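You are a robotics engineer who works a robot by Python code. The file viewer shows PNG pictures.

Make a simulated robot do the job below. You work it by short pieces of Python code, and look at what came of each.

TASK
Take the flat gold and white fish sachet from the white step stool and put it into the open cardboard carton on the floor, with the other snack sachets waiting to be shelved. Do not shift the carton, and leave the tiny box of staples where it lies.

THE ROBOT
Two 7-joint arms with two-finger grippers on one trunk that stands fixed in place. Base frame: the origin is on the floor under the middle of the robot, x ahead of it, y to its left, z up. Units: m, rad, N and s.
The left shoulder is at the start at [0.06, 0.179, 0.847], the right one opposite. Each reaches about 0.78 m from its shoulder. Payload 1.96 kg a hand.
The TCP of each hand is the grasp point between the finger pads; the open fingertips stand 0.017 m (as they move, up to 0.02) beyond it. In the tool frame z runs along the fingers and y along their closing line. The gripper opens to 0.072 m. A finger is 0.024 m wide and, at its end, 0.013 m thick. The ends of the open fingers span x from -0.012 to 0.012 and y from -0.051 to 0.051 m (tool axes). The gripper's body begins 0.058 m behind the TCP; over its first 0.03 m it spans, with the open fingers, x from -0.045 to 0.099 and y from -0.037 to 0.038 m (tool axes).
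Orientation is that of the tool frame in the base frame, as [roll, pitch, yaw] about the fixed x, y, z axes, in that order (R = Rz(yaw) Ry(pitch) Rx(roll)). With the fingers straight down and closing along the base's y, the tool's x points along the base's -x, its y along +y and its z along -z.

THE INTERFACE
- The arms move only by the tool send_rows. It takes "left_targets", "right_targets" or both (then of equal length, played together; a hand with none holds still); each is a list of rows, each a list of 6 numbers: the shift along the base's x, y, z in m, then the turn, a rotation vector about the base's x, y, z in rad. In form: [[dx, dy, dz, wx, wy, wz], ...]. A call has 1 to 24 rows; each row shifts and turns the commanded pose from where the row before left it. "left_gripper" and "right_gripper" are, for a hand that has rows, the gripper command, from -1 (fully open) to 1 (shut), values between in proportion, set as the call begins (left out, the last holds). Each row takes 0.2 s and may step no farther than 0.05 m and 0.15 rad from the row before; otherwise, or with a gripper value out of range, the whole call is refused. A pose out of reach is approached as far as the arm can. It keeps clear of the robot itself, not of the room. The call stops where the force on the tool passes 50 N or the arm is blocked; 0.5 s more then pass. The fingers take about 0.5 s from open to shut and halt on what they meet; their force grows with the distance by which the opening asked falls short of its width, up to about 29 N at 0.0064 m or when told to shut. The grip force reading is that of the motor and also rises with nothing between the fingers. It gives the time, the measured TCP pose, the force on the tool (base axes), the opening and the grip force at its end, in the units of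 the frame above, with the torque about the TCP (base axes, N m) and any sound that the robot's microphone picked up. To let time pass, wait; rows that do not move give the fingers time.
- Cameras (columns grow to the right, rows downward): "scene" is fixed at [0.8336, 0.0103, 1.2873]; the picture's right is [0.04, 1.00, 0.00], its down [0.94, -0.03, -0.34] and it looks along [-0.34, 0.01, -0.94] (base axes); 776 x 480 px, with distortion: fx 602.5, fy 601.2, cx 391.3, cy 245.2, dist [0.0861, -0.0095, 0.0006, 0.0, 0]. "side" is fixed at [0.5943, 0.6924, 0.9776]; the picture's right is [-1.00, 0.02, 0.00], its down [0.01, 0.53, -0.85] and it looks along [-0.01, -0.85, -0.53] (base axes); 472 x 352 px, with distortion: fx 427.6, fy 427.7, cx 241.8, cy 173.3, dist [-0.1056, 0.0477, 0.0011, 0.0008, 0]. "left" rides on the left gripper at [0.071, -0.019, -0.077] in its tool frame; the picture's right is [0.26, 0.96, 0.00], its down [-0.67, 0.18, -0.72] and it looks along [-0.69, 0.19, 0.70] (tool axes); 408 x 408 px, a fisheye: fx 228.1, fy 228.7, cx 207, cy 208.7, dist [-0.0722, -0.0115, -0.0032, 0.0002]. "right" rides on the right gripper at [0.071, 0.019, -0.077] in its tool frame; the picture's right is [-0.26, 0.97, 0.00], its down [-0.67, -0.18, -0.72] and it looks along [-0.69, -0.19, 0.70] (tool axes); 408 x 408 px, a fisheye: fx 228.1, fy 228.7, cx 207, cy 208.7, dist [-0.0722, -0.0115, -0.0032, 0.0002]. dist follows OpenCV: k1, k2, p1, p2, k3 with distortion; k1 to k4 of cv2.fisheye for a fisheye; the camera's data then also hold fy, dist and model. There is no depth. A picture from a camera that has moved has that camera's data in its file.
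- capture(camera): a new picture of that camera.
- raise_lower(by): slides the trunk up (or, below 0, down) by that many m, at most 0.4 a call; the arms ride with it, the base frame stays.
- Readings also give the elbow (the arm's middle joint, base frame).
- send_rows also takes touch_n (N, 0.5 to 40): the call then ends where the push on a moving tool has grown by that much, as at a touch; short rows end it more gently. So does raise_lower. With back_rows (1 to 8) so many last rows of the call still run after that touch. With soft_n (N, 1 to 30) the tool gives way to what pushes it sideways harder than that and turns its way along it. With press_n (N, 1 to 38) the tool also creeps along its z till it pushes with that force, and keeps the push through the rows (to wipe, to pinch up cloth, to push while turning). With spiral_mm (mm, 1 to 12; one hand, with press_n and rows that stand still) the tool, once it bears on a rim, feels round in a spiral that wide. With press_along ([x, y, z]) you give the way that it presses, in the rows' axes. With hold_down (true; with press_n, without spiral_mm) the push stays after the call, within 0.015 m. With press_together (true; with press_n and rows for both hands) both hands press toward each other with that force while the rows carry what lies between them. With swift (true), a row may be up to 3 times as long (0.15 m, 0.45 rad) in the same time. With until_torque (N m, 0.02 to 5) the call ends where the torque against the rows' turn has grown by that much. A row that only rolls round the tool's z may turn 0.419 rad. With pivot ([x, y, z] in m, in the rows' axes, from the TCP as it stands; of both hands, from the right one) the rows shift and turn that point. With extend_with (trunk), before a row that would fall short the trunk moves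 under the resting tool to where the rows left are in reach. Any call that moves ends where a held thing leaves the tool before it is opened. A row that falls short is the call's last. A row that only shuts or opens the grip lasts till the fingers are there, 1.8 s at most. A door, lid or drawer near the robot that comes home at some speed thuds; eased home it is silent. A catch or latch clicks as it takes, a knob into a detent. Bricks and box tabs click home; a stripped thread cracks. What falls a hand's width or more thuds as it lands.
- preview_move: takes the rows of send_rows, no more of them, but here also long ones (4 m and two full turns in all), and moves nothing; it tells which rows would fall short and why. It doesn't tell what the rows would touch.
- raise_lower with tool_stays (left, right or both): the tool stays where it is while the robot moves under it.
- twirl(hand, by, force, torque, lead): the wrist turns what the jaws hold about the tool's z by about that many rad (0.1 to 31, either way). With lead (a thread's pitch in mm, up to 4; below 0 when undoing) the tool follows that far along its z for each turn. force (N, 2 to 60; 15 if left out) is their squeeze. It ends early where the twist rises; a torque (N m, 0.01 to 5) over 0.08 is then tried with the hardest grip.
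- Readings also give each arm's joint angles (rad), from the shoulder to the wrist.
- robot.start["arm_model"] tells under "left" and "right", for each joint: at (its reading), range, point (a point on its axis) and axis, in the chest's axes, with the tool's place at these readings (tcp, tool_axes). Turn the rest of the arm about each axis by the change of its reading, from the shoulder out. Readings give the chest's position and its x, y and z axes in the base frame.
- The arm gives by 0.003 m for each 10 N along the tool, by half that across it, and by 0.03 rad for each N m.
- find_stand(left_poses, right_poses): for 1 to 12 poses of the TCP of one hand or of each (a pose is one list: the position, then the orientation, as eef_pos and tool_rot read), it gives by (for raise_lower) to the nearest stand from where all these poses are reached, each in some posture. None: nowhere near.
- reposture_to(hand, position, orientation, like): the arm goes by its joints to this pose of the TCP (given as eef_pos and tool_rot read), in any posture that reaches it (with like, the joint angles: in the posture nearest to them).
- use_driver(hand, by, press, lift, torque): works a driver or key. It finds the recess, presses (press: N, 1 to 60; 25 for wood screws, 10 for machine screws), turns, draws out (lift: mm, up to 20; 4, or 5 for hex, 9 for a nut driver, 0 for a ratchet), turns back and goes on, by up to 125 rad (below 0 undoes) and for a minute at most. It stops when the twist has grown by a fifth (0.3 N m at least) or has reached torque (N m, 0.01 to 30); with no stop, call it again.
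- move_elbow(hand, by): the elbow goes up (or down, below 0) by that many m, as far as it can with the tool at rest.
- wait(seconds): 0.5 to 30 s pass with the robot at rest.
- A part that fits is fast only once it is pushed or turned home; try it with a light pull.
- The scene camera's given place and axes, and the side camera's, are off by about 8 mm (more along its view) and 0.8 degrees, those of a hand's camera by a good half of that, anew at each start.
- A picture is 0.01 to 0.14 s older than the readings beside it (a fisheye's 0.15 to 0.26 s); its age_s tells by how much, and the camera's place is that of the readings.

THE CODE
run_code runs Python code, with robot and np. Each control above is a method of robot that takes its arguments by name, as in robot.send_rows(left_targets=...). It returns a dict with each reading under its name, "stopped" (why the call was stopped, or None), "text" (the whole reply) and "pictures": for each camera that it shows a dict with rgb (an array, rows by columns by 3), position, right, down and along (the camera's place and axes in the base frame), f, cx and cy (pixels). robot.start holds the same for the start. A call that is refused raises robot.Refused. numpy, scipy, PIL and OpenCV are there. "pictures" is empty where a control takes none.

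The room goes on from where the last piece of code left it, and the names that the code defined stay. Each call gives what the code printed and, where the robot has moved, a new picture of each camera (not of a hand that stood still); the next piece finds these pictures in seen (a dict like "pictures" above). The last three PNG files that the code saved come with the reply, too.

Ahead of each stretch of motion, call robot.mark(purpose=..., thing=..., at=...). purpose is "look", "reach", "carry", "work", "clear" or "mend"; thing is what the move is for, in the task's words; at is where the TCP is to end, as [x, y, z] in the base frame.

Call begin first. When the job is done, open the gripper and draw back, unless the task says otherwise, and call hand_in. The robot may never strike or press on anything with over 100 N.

Request:
begin()

```text
The code runs in /workdir/runs/start0.
time: 0.0
left_eef_pos: [0.4339, 0.1716, 0.7563]
left_tool_rot: [-3.141, 0.001, -3.141]
left_wrist_force: [0.0, -0.1, -1.4]
left_torque: [0.01, 0.0, 0.0]
left_grip_width: 0.072
left_gripper_force: 0.0
left_joint angles: [-0.028, 0.243, -0.009, 1.953, 0.002, 0.944, 0.019]
left_elbow: [0.1573, 0.1774, 1.1022]
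right_eef_pos: [0.3991, -0.1729, 0.7094]
right_tool_rot: [-3.142, -0.001, -3.141]
right_wrist_force: [-0.2, -1.1, 1.1]
right_torque: [-0.03, -0.03, 0.05]
right_grip_width: 0.0722
right_gripper_force: 0.0
right_joint angles: [-0.12, 0.241, -0.112, 2.14, 0.038, 0.761, -0.017]
right_elbow: [0.158, -0.1709, 1.1006]
trunk travel left (down, up): [-0.392, 0.598]
chest position: [0.0015, 0.0006, 0.8462]
chest axes: [[1.0, 0.0004, -0.0016], [-0.0004, 1.0, 0.0], [0.0016, 0.0, 1.0]]
at 0 s; pictures: scene, right, left, side
```

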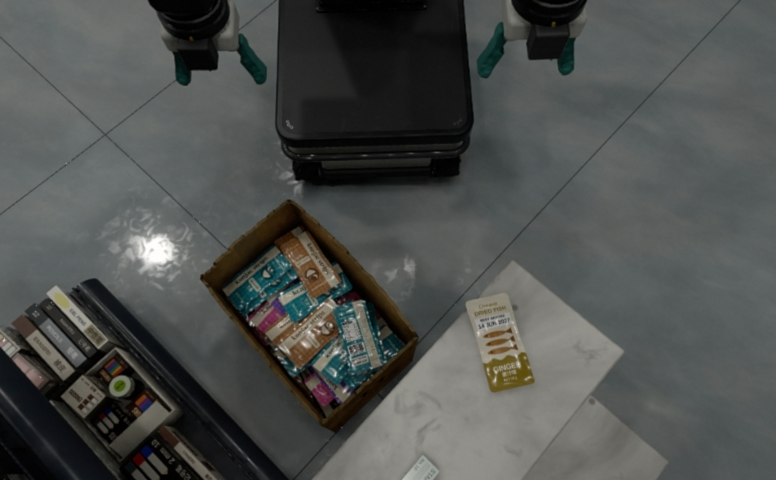

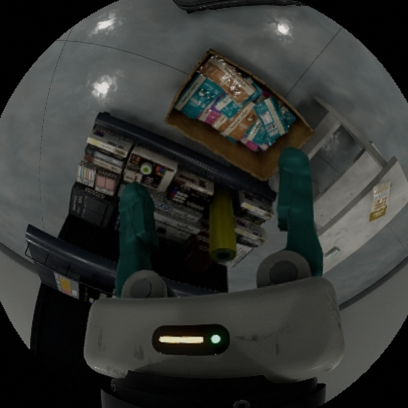

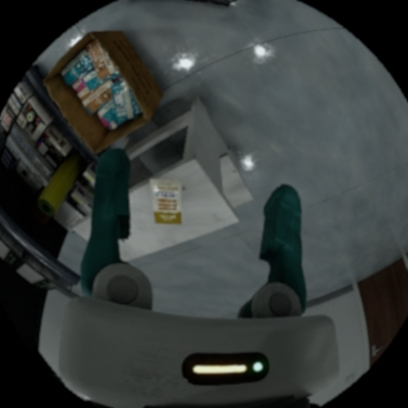

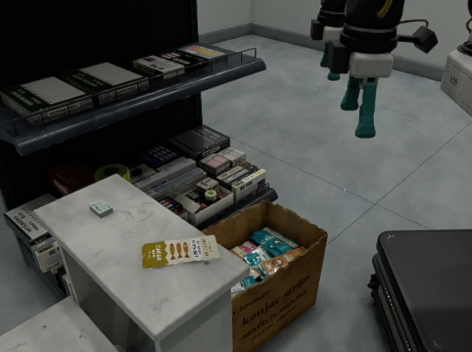

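```python
import cv2
from PIL import Image
S=robot.start
print(S.keys())
for k,p in S['pictures'].items():
    print(k,{a:b for a,b in p.items() if a!='rgb'})
def crop(p,box,s,name):
    im=Image.fromarray(p['rgb']).crop(box)
    im=im.resize((im.width*s,im.height*s),Image.BICUBIC); im.save(name)
P0=S['pictures']
crop(P0['scene'],(440,250,640,410),6,'a.png')
crop(P0['side'],(120,210,270,310),8,'b.png')
crop(P0['left'],(120,140,250,250),8,'c.png')
print(S['arm_model'])
```

```text
dict_keys(['stopped', 'text', 'time', 'left_eef_pos', 'left_tool_rot', 'left_wrist_force', 'left_torque', 'left_grip_width', 'left_gripper_force', 'left_joint angles', 'left_elbow', 'right_eef_pos', 'right_tool_rot', 'right_wrist_force', 'right_torque', 'right_grip_width', 'right_gripper_force', 'right_joint angles', 'right_elbow', 'trunk travel left (down, up)', 'chest position', 'chest axes', 'pictures', 'arm_model'])
scene {'position': array([0.8336, 0.0103, 1.2873]), 'right': array([0.0355, 0.9994, 0.    ]), 'down': array([ 0.9401, -0.0334, -0.3393]), 'along': array([-0.339 ,  0.0121, -0.9407]), 'f': 602.5, 'cx': 391.3, 'cy': 245.2, 'fy': 601.2, 'dist': array([ 0.0861, -0.0095,  0.0006,  0.    ,  0.    ]), 'model': 'radial', 'age_s': 0.121}
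right {'position': array([ 0.328 , -0.1542,  0.7869]), 'right': array([0.2614, 0.9652, 0.    ]), 'down': array([ 0.6759, -0.183 ,  0.7138]), 'along': array([ 0.6891, -0.1866, -0.7003]), 'f': 228.1, 'cx': 207.0, 'cy': 208.7, 'fy': 228.7, 'dist': array([-0.0722, -0.0115, -0.0032,  0.0002]), 'model': 'fisheye', 'age_s': 0.176}
left {'position': array([0.3634, 0.1516, 0.8331]), 'right': array([-2.642e-01,  9.645e-01, -8.000e-04]), 'down': array([0.6738, 0.1851, 0.7154]), 'along': array([ 0.69  ,  0.1885, -0.6987]), 'f': 228.1, 'cx': 207.0, 'cy': 208.7, 'fy': 228.7, 'dist': array([-0.0722, -0.0115, -0.0032,  0.0002]), 'model': 'fisheye', 'age_s': 0.204}
side {'position': array([0.5943, 0.6924, 0.9776]), 'right': array([-0.9999,  0.0167,  0.    ]), 'down': array([ 0.0088,  0.5281, -0.8491]), 'along': array([-0.0141, -0.849 , -0.5282]), 'f': 427.6, 'cx': 241.8, 'cy': 173.3, 'fy': 427.7, 'dist': array([-0.1056,  0.0477,  0.0011,  0.0008,  0.    ]), 'model': 'radial', 'age_s': 0.119}
{'left': {'at': [-0.02845, 0.2419, -0.00908, 1.95337, 0.00262, 0.94492, 0.0185], 'range': [[-2.25147, 2.25147], [-0.31416, 2.70526], [-2.56563, 2.56563], [0.03491, 2.56563], [-2.86234, 2.86234], [-2.00713, 0.95993], [-3.00197, 3.00197]], 'point': [[0.0588, 0.1786, -0.0995], [0.0587, 0.1786, 0.0005], [0.0779, 0.178, 0.0791], [0.1565, 0.1761, 0.2544], [0.258, 0.1741, 0.224], [0.4309, 0.171, 0.0998], [0.4311, 0.171, 0.0298]], 'axis': [[-0.0016, 0.0, 1.0], [0.0285, 0.9996, 0.0], [-0.238, 0.0068, -0.9712], [0.0197, 0.9998, 0.0022], [-0.812, 0.0147, 0.5834], [0.0182, 0.9998, 0.0001], [-0.0029, -0.0001, 1.0]], 'slides': [False, False, False, False, False, False, False], 'tcp': [0.4314, 0.171, -0.0882], 'tool_axes': [[-1.0, -0.0003, -0.0029], [-0.0003, 1.0, 0.0001], [0.0029, 0.0001, -1.0]]}, 'right': {'at':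 [-0.11973, 0.24068, -0.1117, 2.14047, 0.03875, 0.76166, -0.01693], 'range': [[-2.25147, 2.25147], [-0.31416, 2.70526], [-2.56563, 2.56563], [0.03491, 2.56563], [-2.86234, 2.86234], [-2.00713, 0.95993], [-3.00197, 3.00197]], 'point': [[0.0588, -0.1785, -0.0995], [0.0587, -0.1785, 0.0005], [0.0777, -0.1762, 0.0792], [0.1557, -0.1707, 0.2546], [0.25, -0.1709, 0.2061], [0.3972, -0.1734, 0.0524], [0.3974, -0.1734, -0.0176]], 'axis': [[0.0016, 0.0, -1.0], [-0.1194, 0.9928, -0.0002], [0.2351, 0.0285, 0.9715], [-0.0111, 0.9996, -0.0266], [0.6916, -0.0115, -0.7222], [0.0168, 0.9999, 0.0002], [0.0022, 0.0001, -1.0]], 'slides': [False, False, False, False, False, False, False], 'tcp': [0.3976, -0.1734, -0.1356], 'tool_axes': [[-1.0, -0.0002, -0.0022], [-0.0002, 1.0, 0.0001], [0.0022, 0.0001, -1.0]]}}
at 0 s; pictures: a.png, b.png, c.png
```

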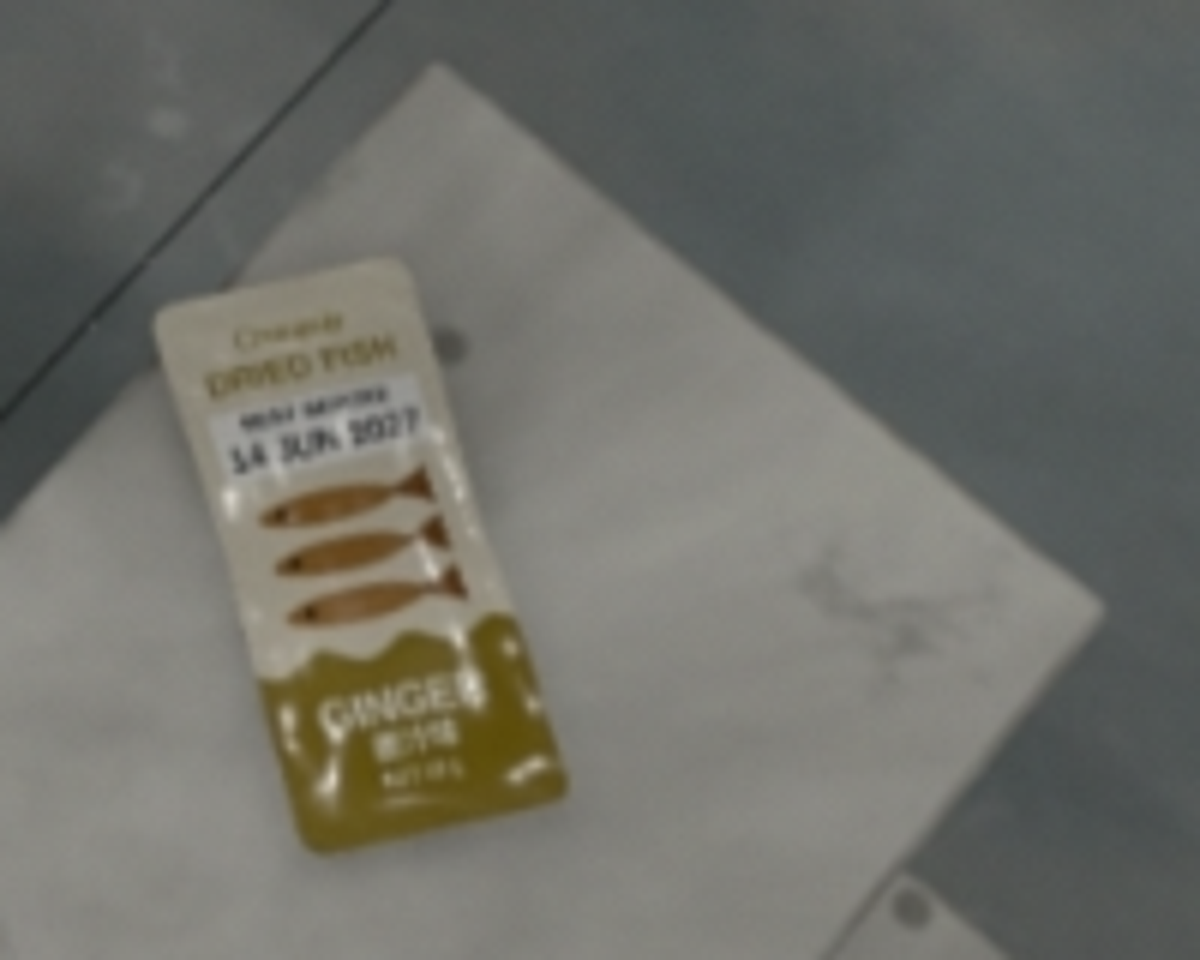

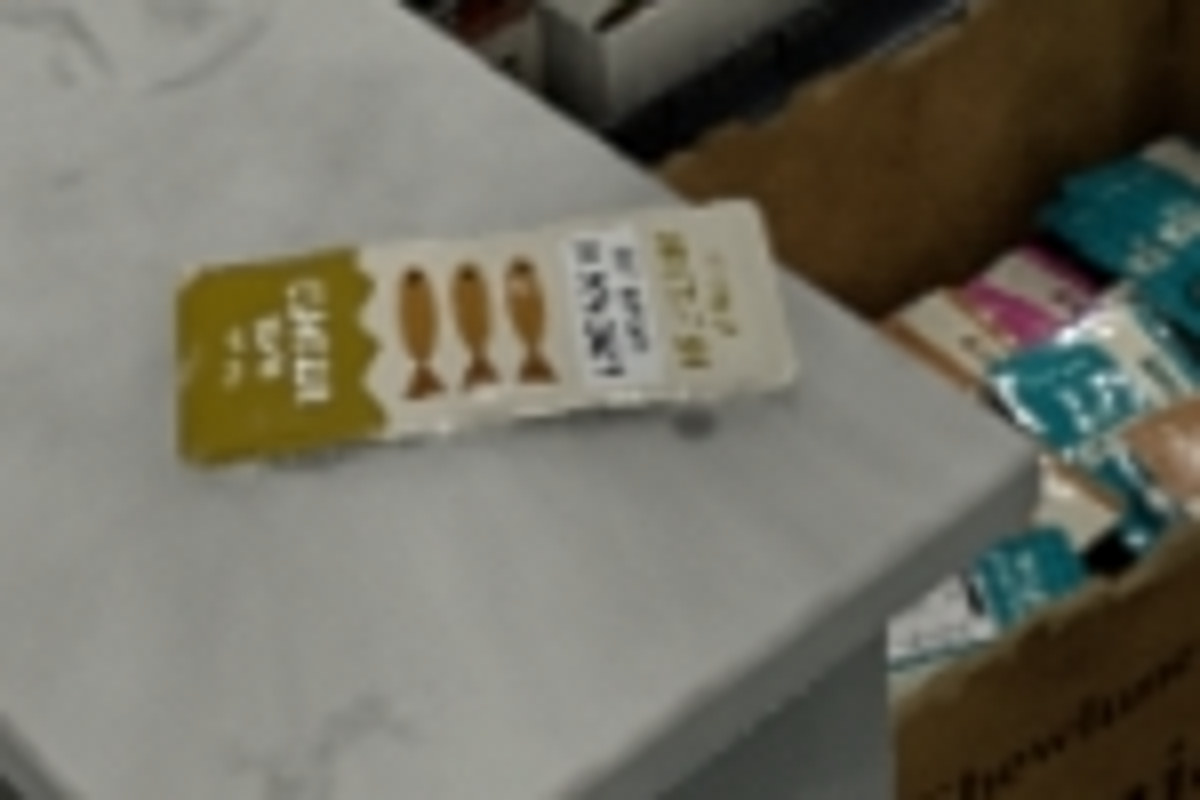

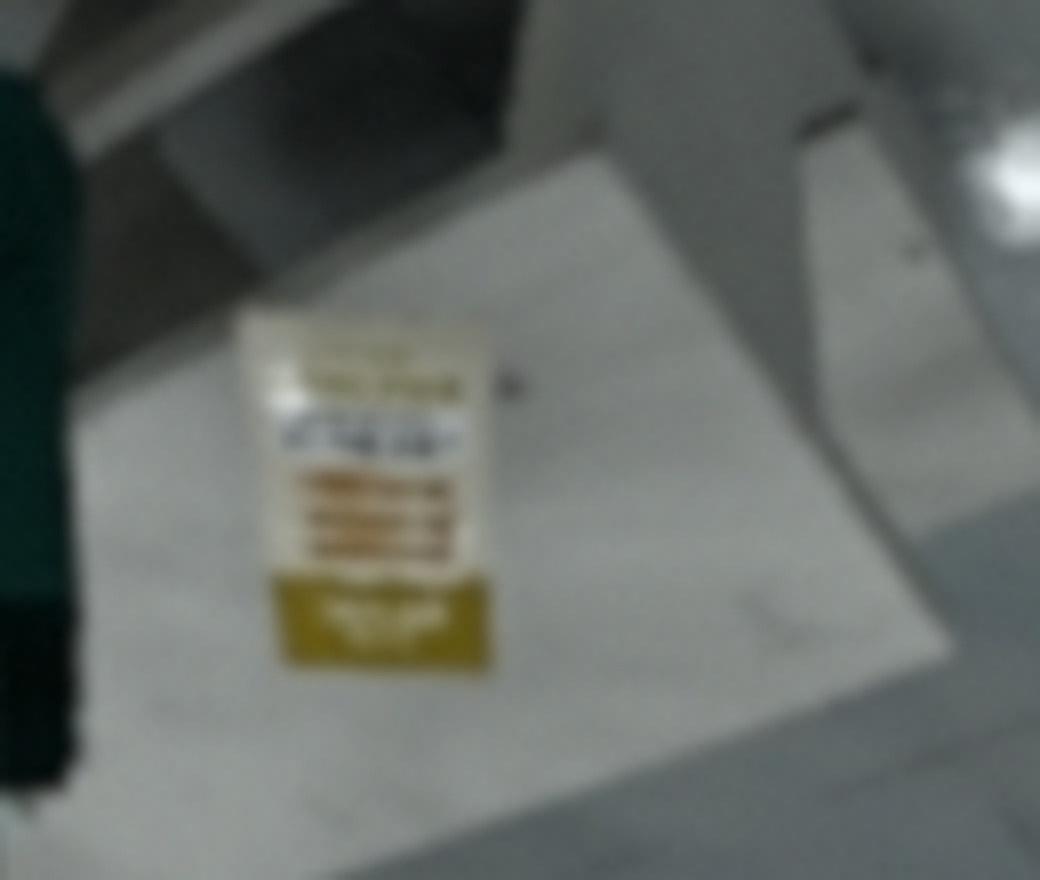

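```python
def KD(p):
    return np.array([[p['f'],0,p['cx']],[0,p['fy'],p['cy']],[0,0,1.]]), np.array(p['dist'],float)
def Rm(p): return np.array([p['right'],p['down'],p['along']]).T
def ray(p,uv):
    K,D=KD(p); a=np.array(uv,float).reshape(1,1,2)
    n=(cv2.fisheye.undistortPoints(a,K,D) if p['model']=='fisheye' else cv2.undistortPoints(a,K,D)).ravel()
    d=Rm(p)@np.array([n[0],n[1],1]); return np.array(p['position']),d/np.linalg.norm(d)
def proj(p,X):
    K,D=KD(p); X=(np.atleast_2d(X)-p['position'])@Rm(p)
    X=X.reshape(-1,1,3).astype(float)
    if p['model']=='fisheye': uv,_=cv2.fisheye.projectPoints(X,np.zeros(3),np.zeros(3),K,D)
    else: uv,_=cv2.projectPoints(X,np.zeros(3),np.zeros(3),K,D)
    return uv.reshape(-1,2)
def tri(obs):
    A=np.zeros((3,3));b=np.zeros(3);rs=[ray(p,uv) for p,uv in obs]
    for o,d in rs:
        M=np.eye(3)-np.outer(d,d);A+=M;b+=M@o
    X=np.linalg.solve(A,b)
    return X,[float(np.linalg.norm(np.cross(X-o,d))) for o,d in rs]
def onz(p,uv,z):
    o,d=ray(p,uv);return o+d*(z-o[2])/d[2]
def un(box,s,uv): return (box[0]+(uv[0]+.5)/s-.5, box[1]+(uv[1]+.5)/s-.5)
sc=lambda uv:un((440,250),6,uv); sd=lambda uv:un((120,210),8,uv); lf=lambda uv:un((120,140),8,uv)
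pts={'TL':((150,308),(755,195),(235,312)),'TR':((403,252),(803,388),(500,322)),'BR':((575,798),(180,470),(492,673)),'BL':((305,860),(176,268),(283,666)),
'st1':((440,60),(1040,447),(600,152)),'st2':((1107,607),None,(955,655)),'dot':((450,347),(693,424),(512,385))}
np.set_printoptions(precision=4,suppress=True)
for k,(a,b,c) in pts.items():
    obs=[(P0['scene'],sc(a)),(P0['left'],lf(c))]+([(P0['side'],sd(b))] if b else [])
    print(k,tri(obs), tri([obs[0],obs[2]]) if b else '')
crop(P0['scene'],(180,180,440,450),4,'a.png')
crop(P0['side'],(180,180,350,352),6,'b.png')
crop(P0['right'],(150,30,330,200),6,'c.png')
```

```text
TL (array([0.6351, 0.1163, 0.5015]), [0.0018762501738078345, 0.005428422906118123, 0.00509834548177472]) (array([0.6326, 0.1166, 0.4958]), [0.0007225003148136681, 0.0007225003148136601])
TR (array([0.6236, 0.1761, 0.5001]), [0.0031371682598602133, 0.005208347454748466, 0.004857727413079743]) (array([0.6208, 0.1749, 0.4935]), [0.000647143431950469, 0.0006471434319503912])
BR (array([0.7449, 0.1986, 0.5013]), [0.0029171472818467093, 0.005447901373043668, 0.005123707657979888]) (array([0.7432, 0.1987, 0.4949]), [0.0014073796218178585, 0.001407379621818088])
BL (array([0.756 , 0.1403, 0.5032]), [0.002851113145336711, 0.005528641292441131, 0.005329145421263413]) (array([0.7544, 0.1398, 0.4964]), [0.0012570729823145554, 0.0012570729823143379])
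st1 (array([0.5763, 0.1891, 0.4947]), [0.0018849284102905141, 0.004650683118845162, 0.004389876172186585]) (array([0.5734, 0.1888, 0.4895]), [3.889021730131698e-05, 3.889021730122834e-05])
st2 (array([0.7058, 0.3154, 0.5058]), [0.002491275931625105, 0.0024912759316251154]) 
dot (array([0.645 , 0.1837, 0.4973]), [0.002295582074832154, 0.004608119037132317, 0.004315395755385933]) (array([0.6428, 0.1835, 0.492 ]), [0.0007178496906615404, 0.0007178496906616924])
at 0 s; pictures: a.png, b.png, c.png
```

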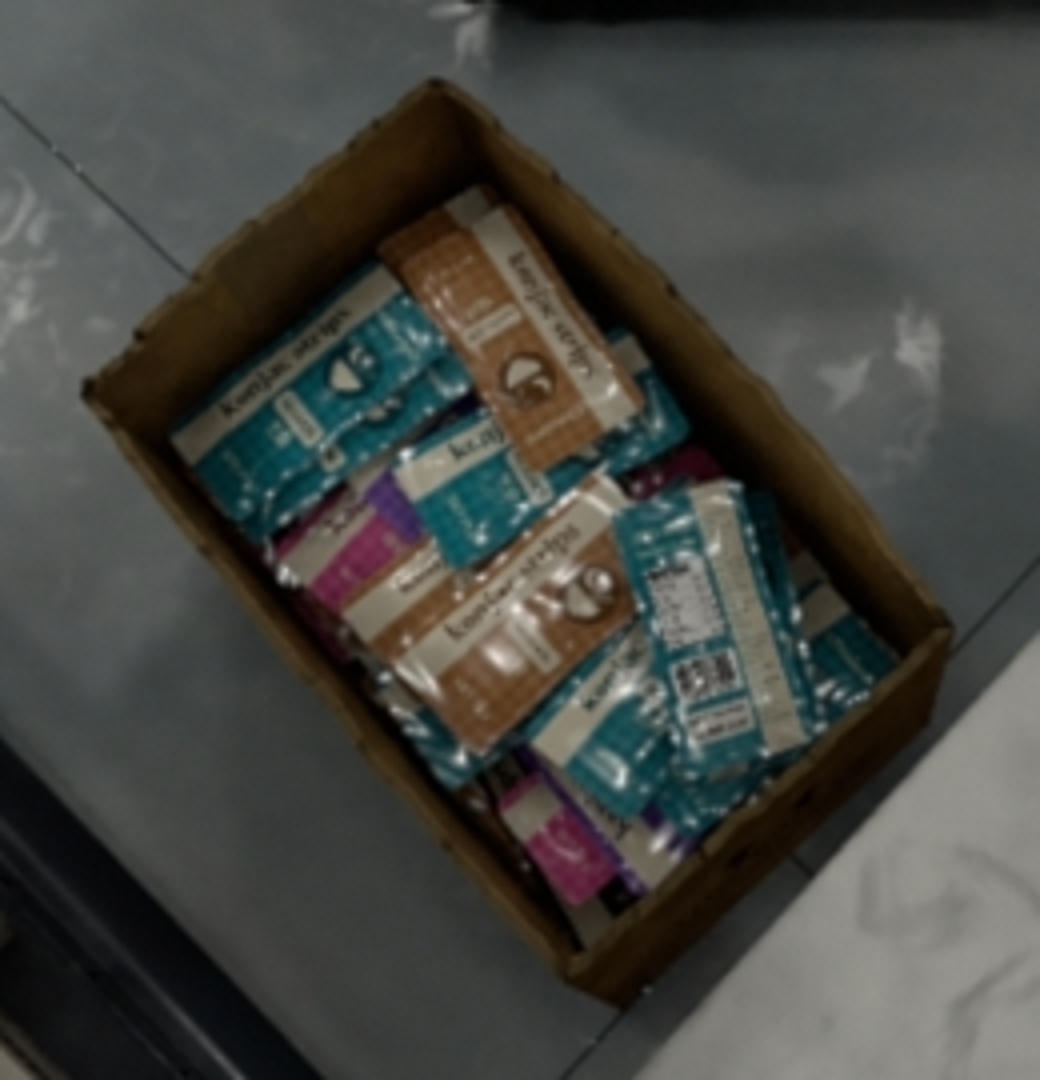

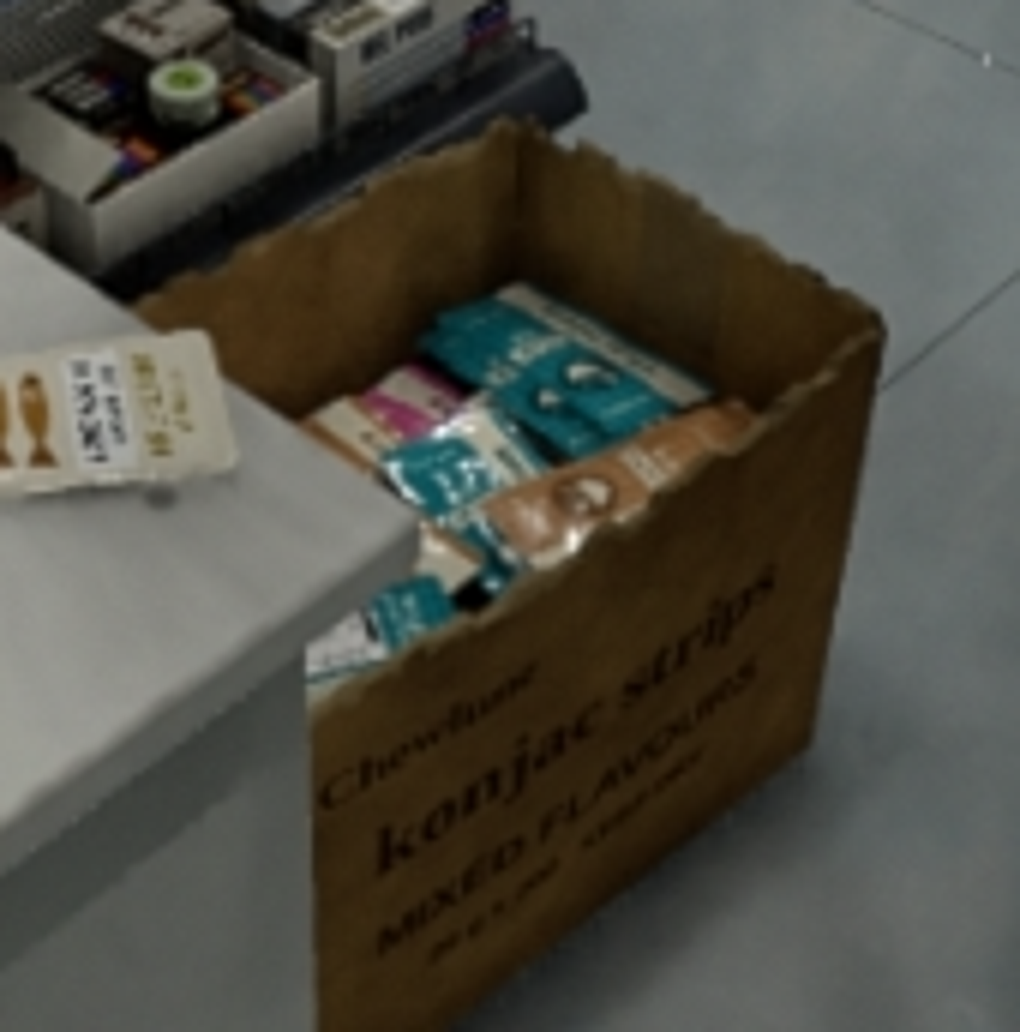

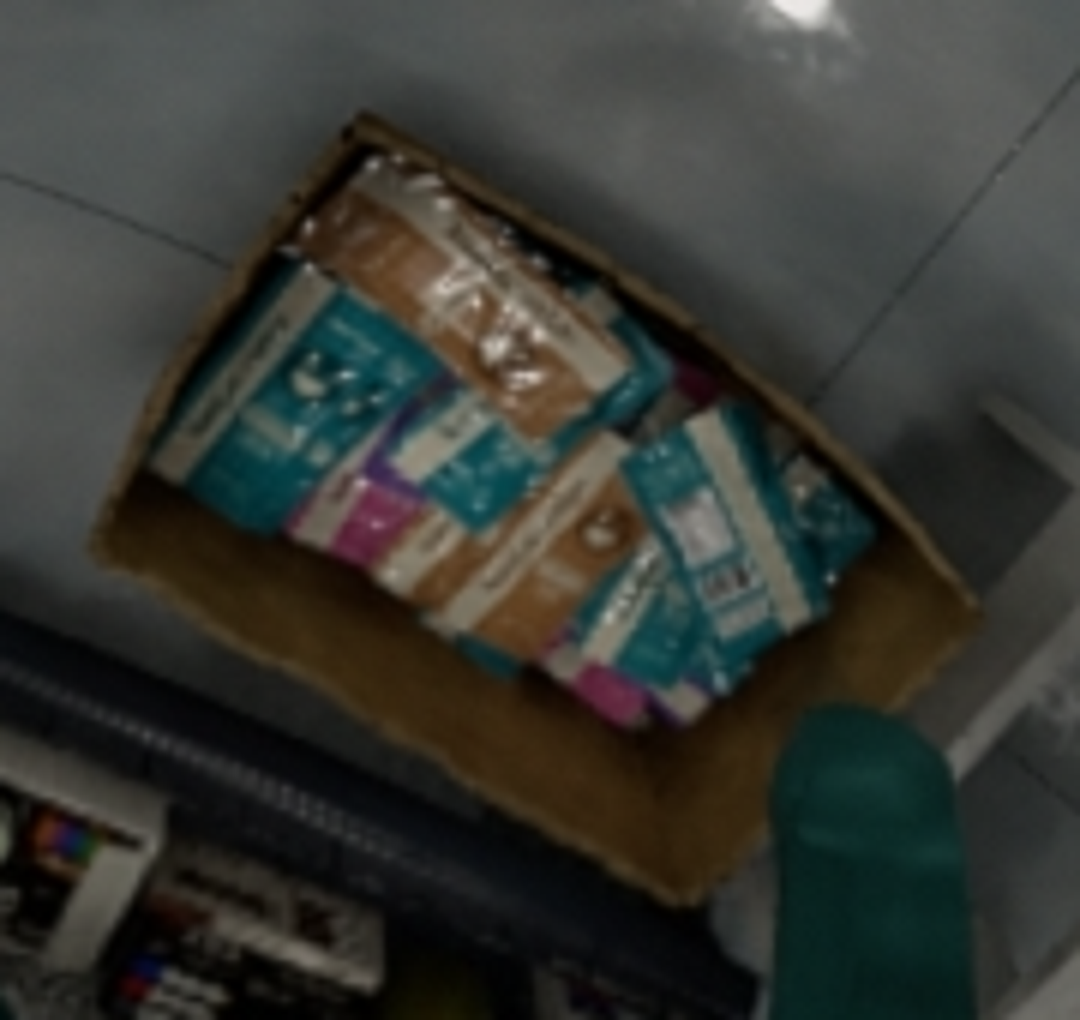

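```python
sc2=lambda uv:un((180,180),4,uv); sd2=lambda uv:un((180,180),6,uv); rt2=lambda uv:un((150,30),6,uv)
cp={'c1':((433,80),(882,322),(360,115)),'c2':((82,390),(520,120),(92,555)),'c3':((570,975),None,(690,903)),'c4':((950,628),None,(985,612)),
'teal_corner':((170,437),(515,285),(152,468)),'brownlogo':((525,380),(582,497),(510,355)),'teallogo':((352,370),(590,375),(318,378)),'brown2logo':((588,592),None,(603,530)),
'tealmid_c':((455,570),(380,462),(478,532)),'barcode':((705,678),None,(728,583)),'tealback_c':((613,515),None,(622,462)),'brown_c':((535,472),None,(535,440)),'brown2c':((605,477),None,(607,432))}
for k,(a,b,c) in cp.items():
    obs=[(P0['scene'],sc2(a)),(P0['right'],rt2(c))]+([(P0['side'],sd2(b))] if b else [])
    print(k,tri(obs))
print(onz(P0['side'],sd2((808,748)),0))
crop(P0['side'],(0,0,472,352),3,'a.png')
crop(P0['left'],(0,0,408,408),3,'b.png')
crop(P0['right'],(0,0,408,408),3,'c.png')
```

```text
c1 (array([ 0.3626, -0.1615,  0.2597]), [0.005244996394368164, 0.003850919368529862, 0.0032772467684988055])
c2 (array([ 0.5124, -0.3127,  0.2656]), [0.001298095852114126, 0.0047851674820305395, 0.005736188127018667])
c3 (array([ 0.7676, -0.0974,  0.2673]), [0.001593922924999187, 0.0015939229249992345])
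c4 (array([0.6312, 0.064 , 0.2626]), [0.0025509091104373464, 0.002550909110437471])
teal_corner (array([ 0.5108, -0.2977,  0.176 ]), [0.001700424469635818, 0.00369647284894527, 0.0037039324757146153])
brownlogo (array([ 0.4933, -0.1265,  0.1956]), [0.0031706096316248705, 0.0031539023264432046, 0.00361353285075573])
teallogo (array([ 0.484 , -0.2098,  0.1927]), [0.002072263904427252, 0.0037546682907063657, 0.005018174979220003])
brown2logo (array([ 0.5952, -0.1003,  0.1891]), [2.4102407019488137e-06, 2.4102407019798333e-06])
tealmid_c (array([ 0.5811, -0.1596,  0.1872]), [0.0024181952370087552, 0.0032473217466456343, 0.004321513666227728])
barcode (array([ 0.6361, -0.0453,  0.1888]), [0.0019264249644769743, 0.0019264249644768523])
tealback_c (array([ 0.56  , -0.0869,  0.1939]), [0.0015363895590704594, 0.001536389559070486])
brown_c (array([ 0.5395, -0.1236,  0.1978]), [0.0005938526795379522, 0.000593852679537955])
brown2c (array([ 0.5425, -0.0908,  0.1964]), [0.0011001708854949798, 0.0011001708854949323])
[ 0.3686 -0.1512  0.    ]
at 0 s; pictures: a.png, b.png, c.png
```

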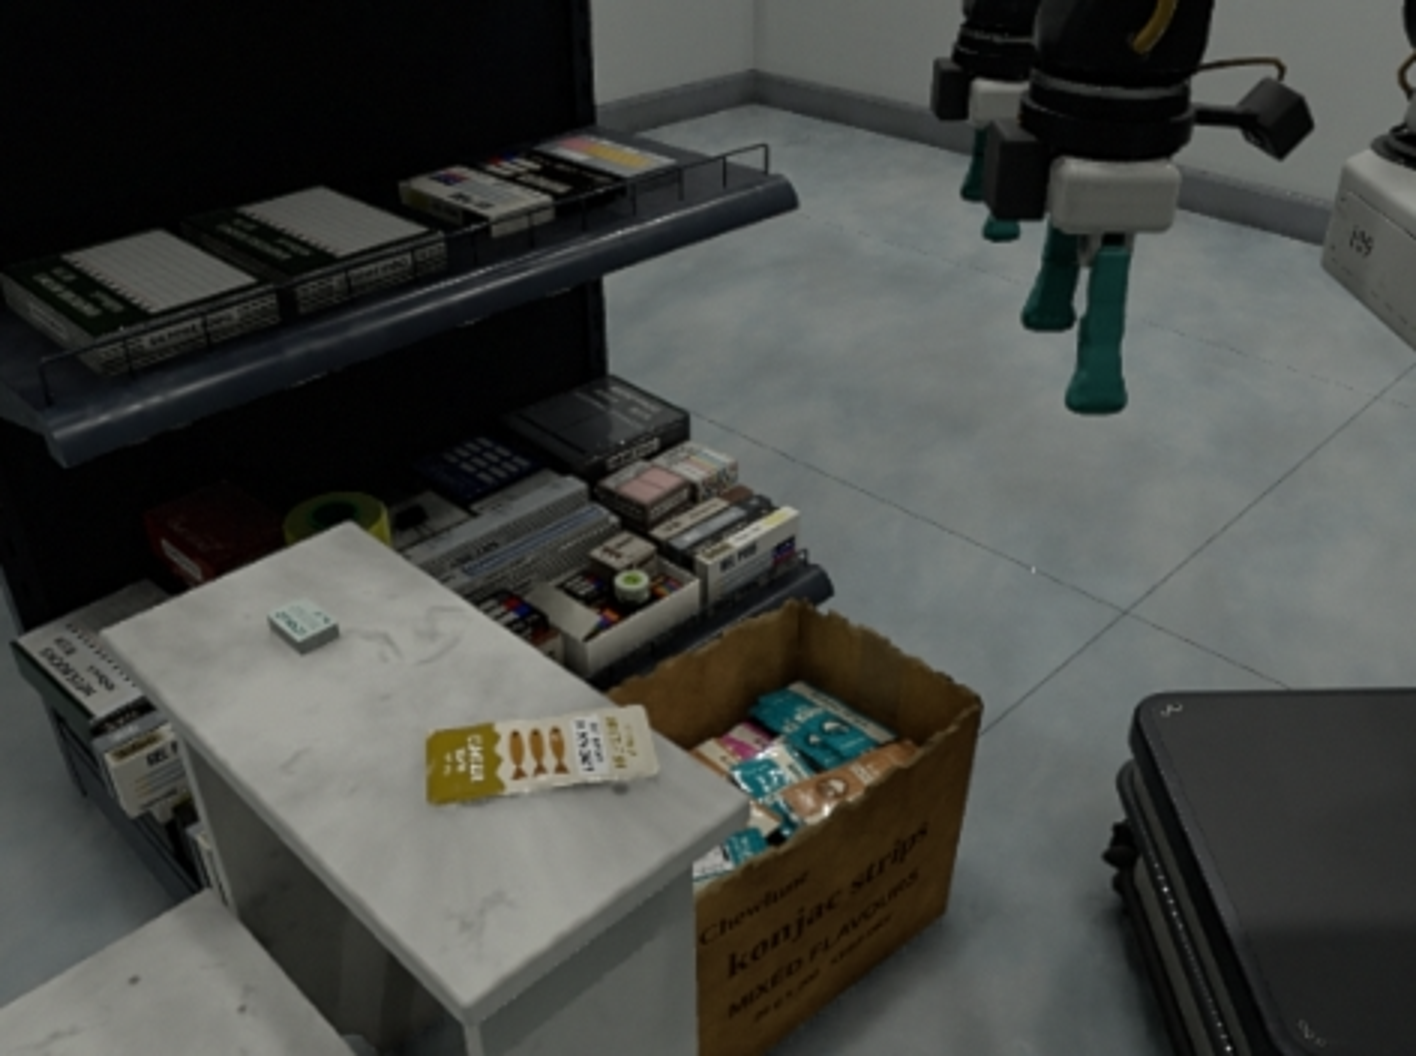

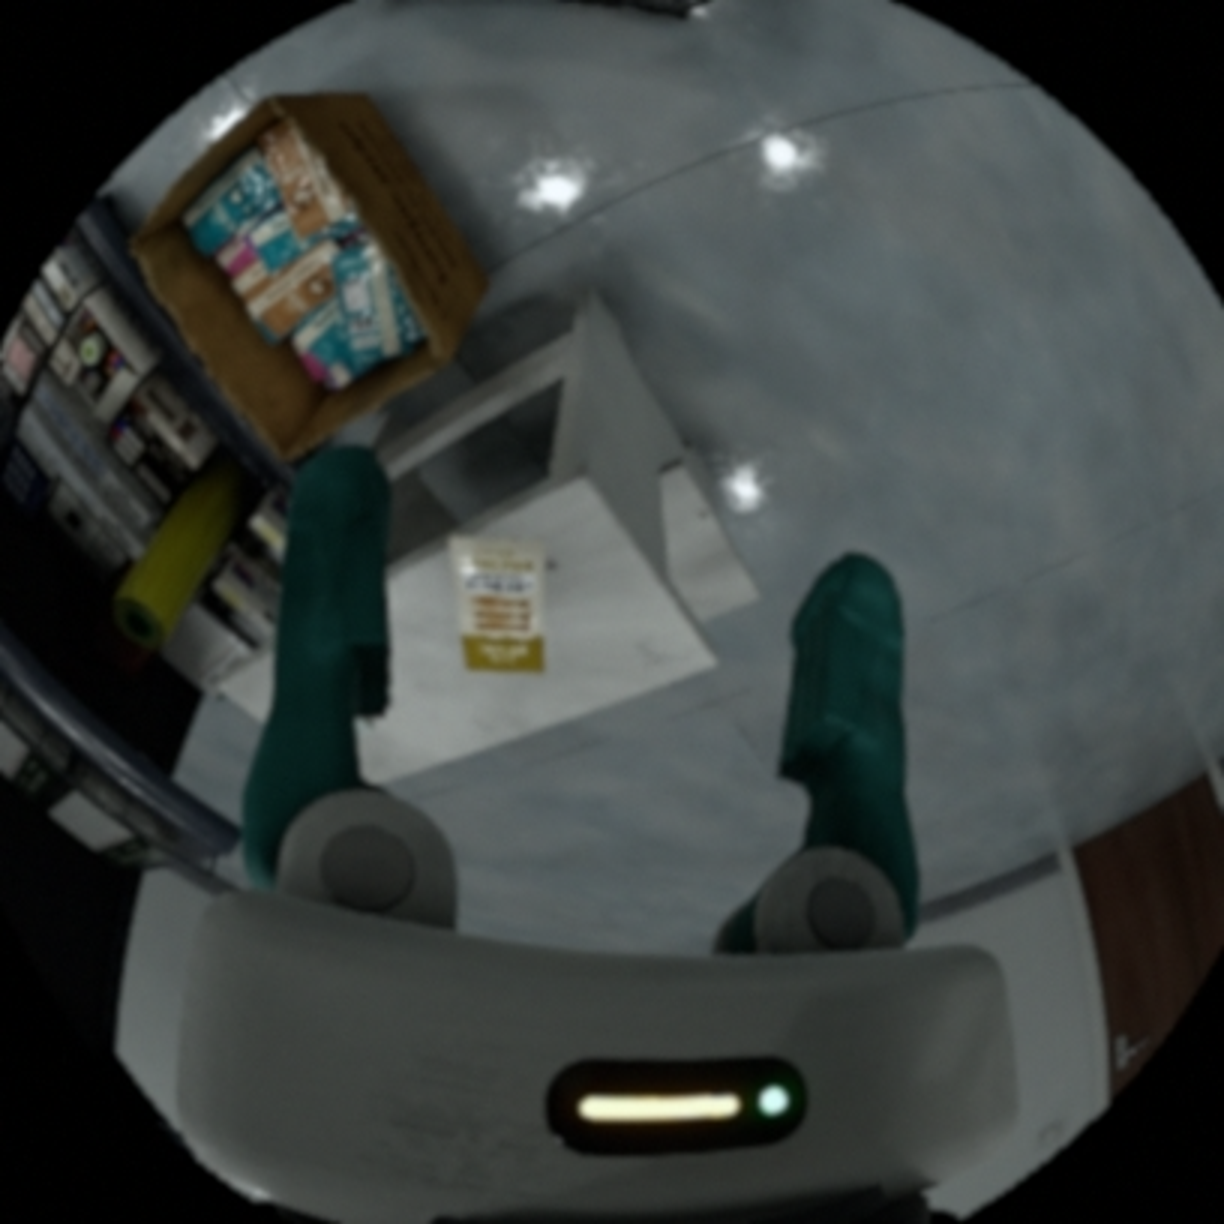

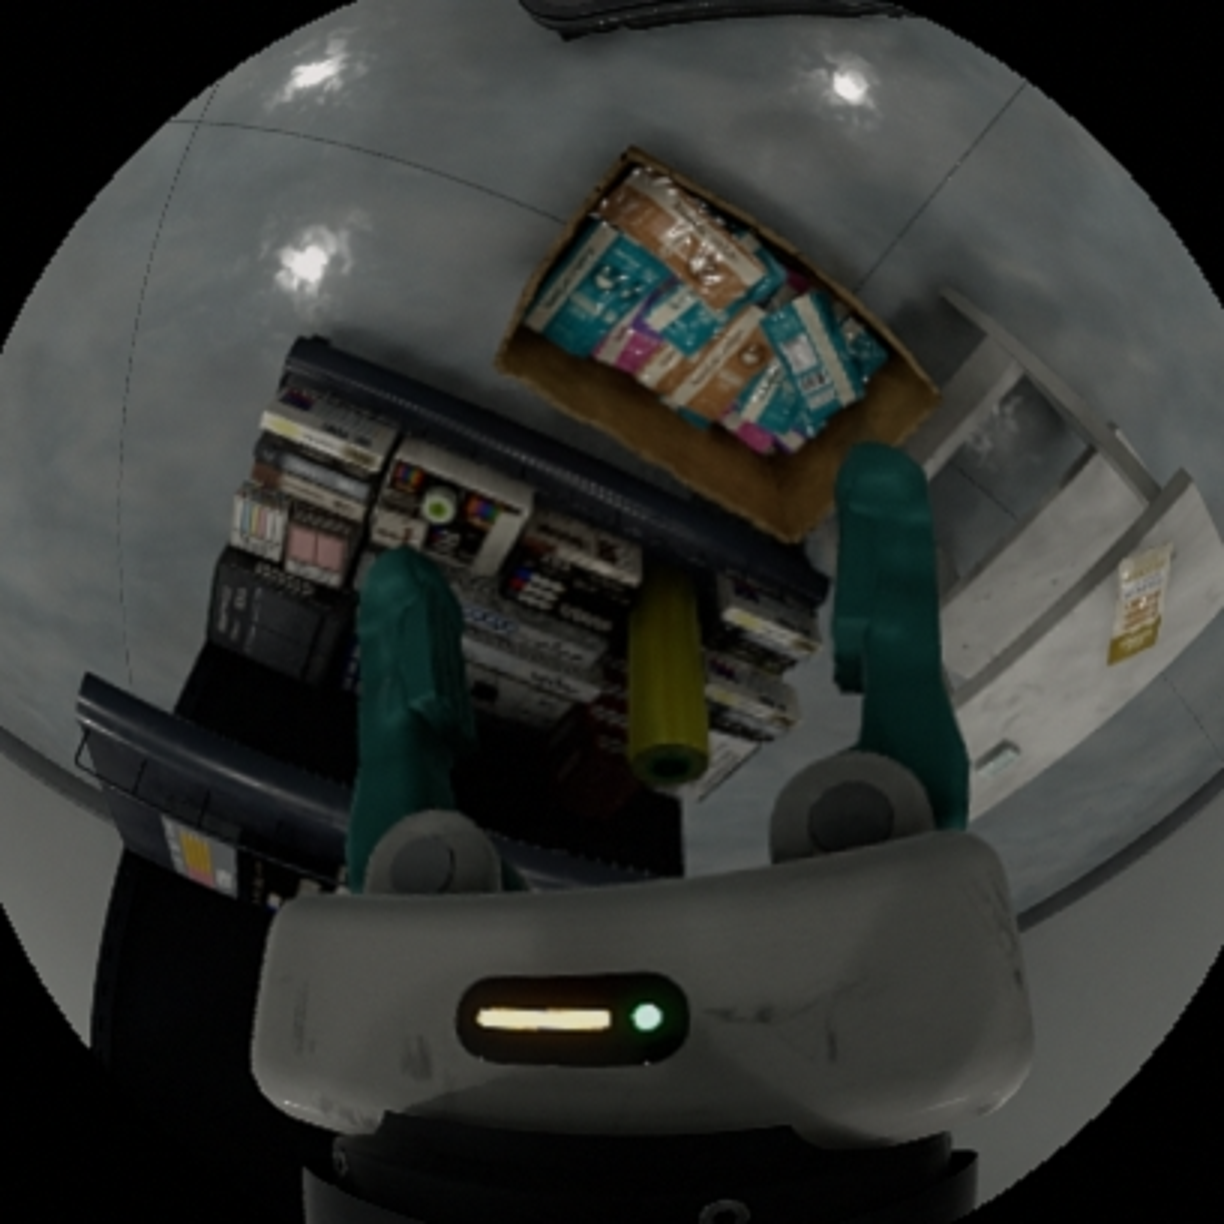

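```python
from scipy.spatial.transform import Rotation as Rot
Rdown=np.diag([-1.,1,-1])
def Rtool(yaw,tilt): return Rot.from_euler('z',yaw,degrees=True).as_matrix()@Rot.from_euler('y',-tilt,degrees=True).as_matrix()@Rdown
def rpy(R): return list(Rot.from_matrix(R).as_euler('xyz'))
print(Rtool(11,20))
for t in (0,10,13,15,18,20,25,30):
    g=[0.688,0.158,0.513]+rpy(Rtool(11,t)); h=[0.68,0.157,0.56]+rpy(Rtool(11,t))
    r=robot.find_stand(left_poses=[g,h]); 
    p=[0.59,-0.10,0.215]+rpy(Rtool(11,t))
    r2=robot.find_stand(left_poses=[p])
    print(t,r['text'],'|',r2['text'])
s3=lambda uv:un((0,0),3,uv)
print('upper shelf',tri([(P0['side'],s3((797,200))),(P0['right'],s3((86,678)))]))
print('lower shelf',tri([(P0['side'],s3((832,590))),(P0['right'],s3((298,340)))]))
print('roll',tri([(P0['side'],s3((337,512))),(P0['right'],s3((668,765))),(P0['left'],s3((140,620)))]))
print('stool far',onz(P0['side'],s3((347,521)),0.492),onz(P0['side'],s3((102,631)),0.492),onz(P0['side'],s3((467,1008)),0.492))
print('staples',onz(P0['side'],s3((303,618)),0.505))
```

```text
[[-0.9224 -0.1908  0.3357]
 [-0.1793  0.9816  0.0653]
 [-0.342   0.     -0.9397]]
0 by: None | by: None
10 by: None | by: None
13 by: None | by: None
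15 by: None | by: None
18 by: None | by: None
20 by: None | by: None
25 by: -0.1 | by: None
30 by: -0.1 | by: -0.3
upper shelf (array([ 0.499 , -0.6124,  0.5599]), [0.00021513032410512995, 0.0002151303241049627])
lower shelf (array([ 0.4509, -0.5731,  0.0944]), [0.005494594964707874, 0.005494594964707999])
roll (array([ 0.9216, -0.2652,  0.3988]), [0.003706379946136452, 0.000847274358482607, 0.004527774167005492])
stool far [ 0.8559 -0.0927  0.492 ] [0.9858 0.0389 0.492 ] [0.7051 0.3247 0.492 ]
staples [0.8499 0.0437 0.505 ]
at 0 s; pictures: scene, side
```

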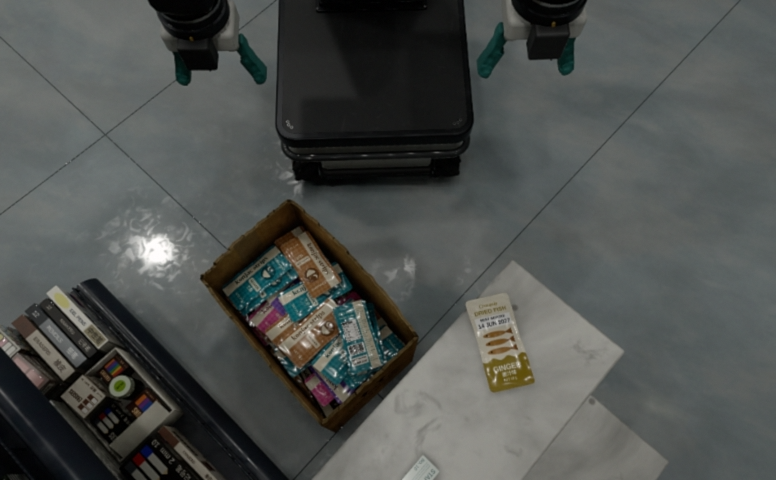

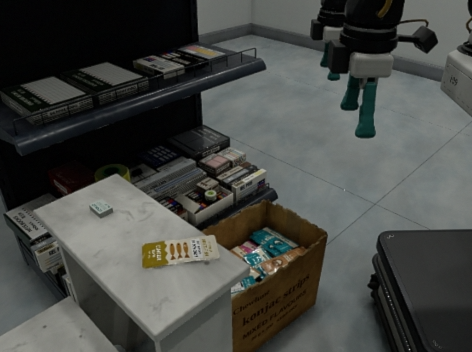

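```python
def Rof(r,h='left'): return Rot.from_euler('xyz',r[h+'_tool_rot']).as_matrix()
def row(p0,R0,p1,R1): return list(np.array(p1)-np.array(p0))+list(Rot.from_matrix(R1@R0.T).as_rotvec())
pL=np.array(S['left_eef_pos']);RL=Rof(S)
for drop in (0.10,0.15):
  for t in (15,18,20,22,25):
    r=robot.preview_move(left_targets=[row(pL,RL,[0.688,0.158,0.513+drop],Rtool(11,t))])
    print(drop,t,r['text'])
for drop in (0.3,0.35,0.38):
  for t in (20,25):
   for yaw in (11,0):
    a=[0.68,0.157,0.56+0.15];Ra=Rtool(11,t)
    r=robot.preview_move(left_targets=[row(pL,RL,a,Ra),row(a,Ra,[0.58,-0.10,0.215+drop],Rtool(yaw,t))],right_targets=[[-0.08,-0.2,0,0,0,0],[0]*6])
    print('place',drop,t,yaw,r['text'])
```

```text
0.1 15 every row is in reach
0.1 18 every row is in reach
0.1 20 every row is in reach
0.1 22 every row is in reach
0.1 25 every row is in reach
0.15 15 left hand would fall short: row 1 (row 1: joint 6 at its end (1 is at the shoulder); short by 0.021 m and 0.017 rad; another posture of the arm reaches the last pose; with extend_with the robot looks for a place from which the rows are in reach)
0.15 18 every row is in reach
0.15 20 every row is in reach
0.15 22 every row is in reach
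0.15 25 every row is in reach
place 0.3 20 11 every row is in reach
place 0.3 20 0 every row is in reach
place 0.3 25 11 every row is in reach
place 0.3 25 0 every row is in reach
place 0.35 20 11 every row is in reach
place 0.35 20 0 every row is in reach
place 0.35 25 11 every row is in reach
place 0.35 25 0 every row is in reach
place 0.38 20 11 every row is in reach
place 0.38 20 0 every row is in reach
place 0.38 25 11 every row is in reach
place 0.38 25 0 every row is in reach
at 0 s; pictures: scene, side
```

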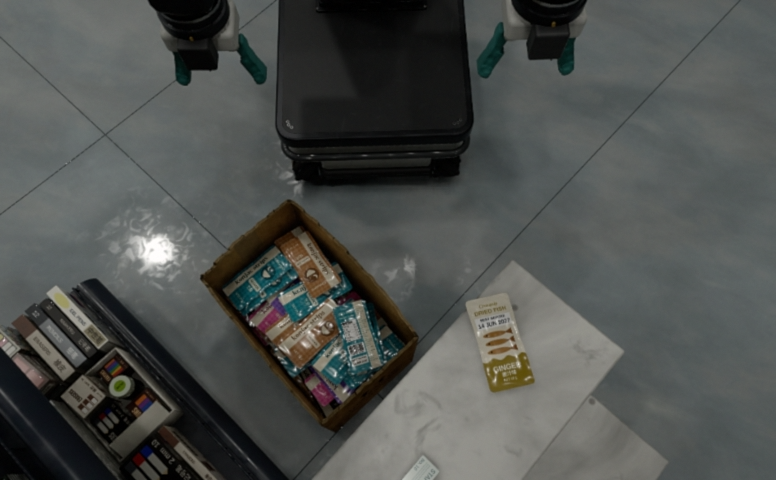

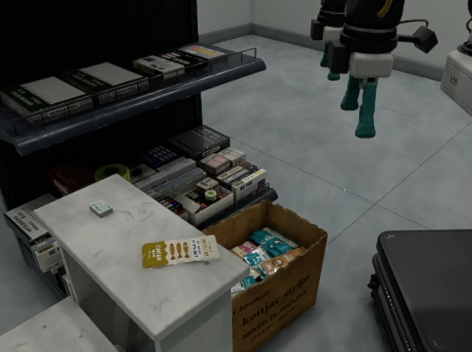

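```python
from scipy.spatial.transform import Slerp
def path_rows(p0,R0,ctrl,R1,n):
    """eased Bezier path"""
    from math import comb
    C=[np.array(p0,float)]+[np.array(c,float) for c in ctrl]; m=len(C)-1
    u=np.linspace(0,1,n+1); s=0.35*u+0.65*(3*u**2-2*u**3)
    Pp=np.array([sum(comb(m,i)*(1-t)**(m-i)*t**i*C[i] for i in range(m+1)) for t in s])
    w=Rot.from_matrix(R1@R0.T).as_rotvec()
    return [list(map(float,list(Pp[i+1]-Pp[i])+list(w*(s[i+1]-s[i])))) for i in range(n)]
Rg=Rtool(10.9,20)
hov=np.array([0.678,0.1555,0.548])
rows=path_rows(pL-[0,0,0.10],RL,[[0.63,0.153,0.64],hov],Rg,10)
pv=robot.preview_move(left_targets=rows);print(pv['text'])
if 'every row' in pv['text']:
    robot.mark(purpose='reach',thing='flat gold and white fish sachet',at=[0.688,0.158,0.513])
    r=robot.raise_lower(by=-0.10);print(r['text'])
    rows=path_rows(r['left_eef_pos'],Rof(r),[[0.63,0.153,0.64],hov],Rg,10)
    r=robot.send_rows(left_targets=rows,left_gripper=-1);print(r['text'])
```

```text
every row is in reach
time: 1.8
left_eef_pos: [0.4341, 0.1716, 0.6567]
left_tool_rot: [-3.141, 0.001, -3.141]
left_wrist_force: [0.6, -1.3, 0.4]
left_torque: [0.01, 0.01, 0.02]
left_grip_width: 0.072
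left_gripper_force: 0.1
left_joint angles: [-0.028, 0.241, -0.01, 1.953, 0.003, 0.948, 0.017]
left_elbow: [0.1589, 0.1784, 1.0014]
right_eef_pos: [0.4001, -0.1732, 0.6102]
right_tool_rot: [-3.142, -0.001, -3.141]
right_wrist_force: [0.3, -0.8, -0.3]
right_torque: [0.0, 0.01, -0.01]
right_grip_width: 0.0722
right_gripper_force: 0.0
right_joint angles: [-0.124, 0.241, -0.117, 2.138, 0.04, 0.766, -0.019]
right_elbow: [0.1566, -0.1724, 0.999]
trunk travel left (down, up): [-0.292, 0.698]
chest position: [0.0012, 0.0009, 0.7459]
chest axes: [[1.0, 0.0, -0.0016], [0.0, 1.0, 0.0], [0.0016, 0.0, 1.0]]
time: 5.1
left_eef_pos: [0.6768, 0.1564, 0.5477]
left_tool_rot: [3.141, 0.347, -2.951]
left_wrist_force: [0.3, 0.3, 0.0]
left_torque: [-0.01, 0.01, 0.0]
left_grip_width: 0.072
left_gripper_force: 0.0
left_joint angles: [-0.101, 1.119, -0.082, 0.911, -0.024, 0.775, 0.283]
left_elbow: [0.3183, 0.1543, 0.8346]
right_eef_pos: [0.3994, -0.1737, 0.609]
right_tool_rot: [-3.142, -0.001, -3.141]
right_wrist_force: [-0.4, 0.1, 0.2]
right_torque: [0.01, 0.02, -0.02]
right_grip_width: 0.0722
right_gripper_force: 0.1
right_joint angles: [-0.124, 0.239, -0.117, 2.142, 0.04, 0.763, -0.017]
right_elbow: [0.1564, -0.1683, 1.0016]
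left joints allow a turn about the tool's z of: [3.665, -2.967]
trunk travel left (down, up): [-0.292, 0.698]
chest position: [0.0018, 0.0007, 0.7454]
chest axes: [[1.0, 0.0, -0.0024], [0.0, 1.0, 0.0001], [0.0024, -0.0001, 1.0]]
at 5 s; pictures: scene, right, left, side
```

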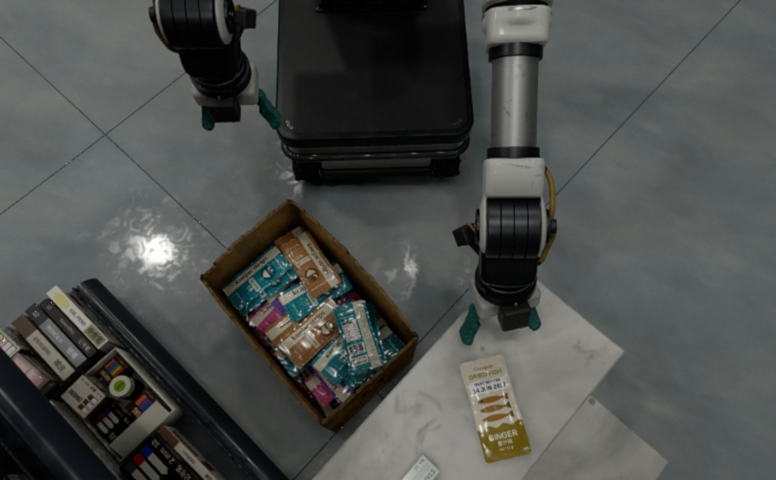

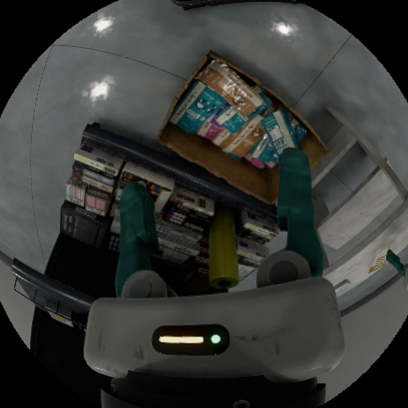

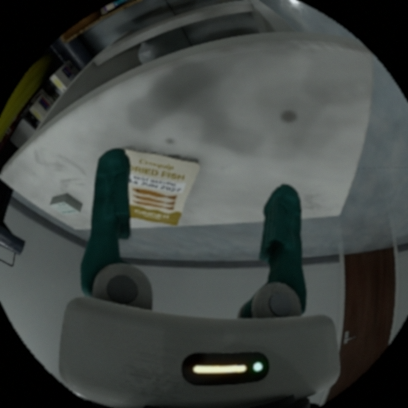

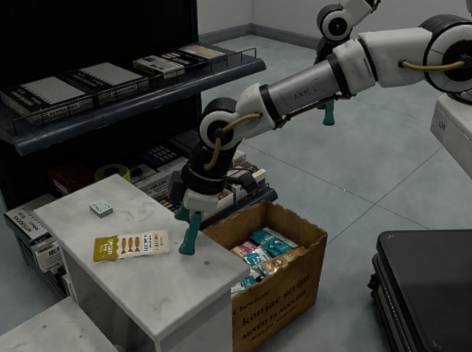

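```python
P1=dict(seen)
P1b={c:robot.capture(camera=c)['pictures'][c] for c in ('scene','side','left')}
for c in P1b: print(c,np.abs(P1b[c]['rgb'].astype(int)-P1[c]['rgb']).mean(),np.abs(cv2.GaussianBlur(P1b[c]['rgb'],(5,5),0).astype(int)-cv2.GaussianBlur(P1[c]['rgb'],(5,5),0)).max())
crop(P1b['scene'],(420,290,600,480),6,'a.png')
crop(P1b['side'],(80,190,220,290),8,'b.png')
crop(P1b['left'],(80,90,320,270),5,'c.png')
```

```text
scene 0.7966476947308133 3
side 0.8075264027991782 2
left 0.9804422177367679 4
at 5 s; pictures: a.png, b.png, c.png
```

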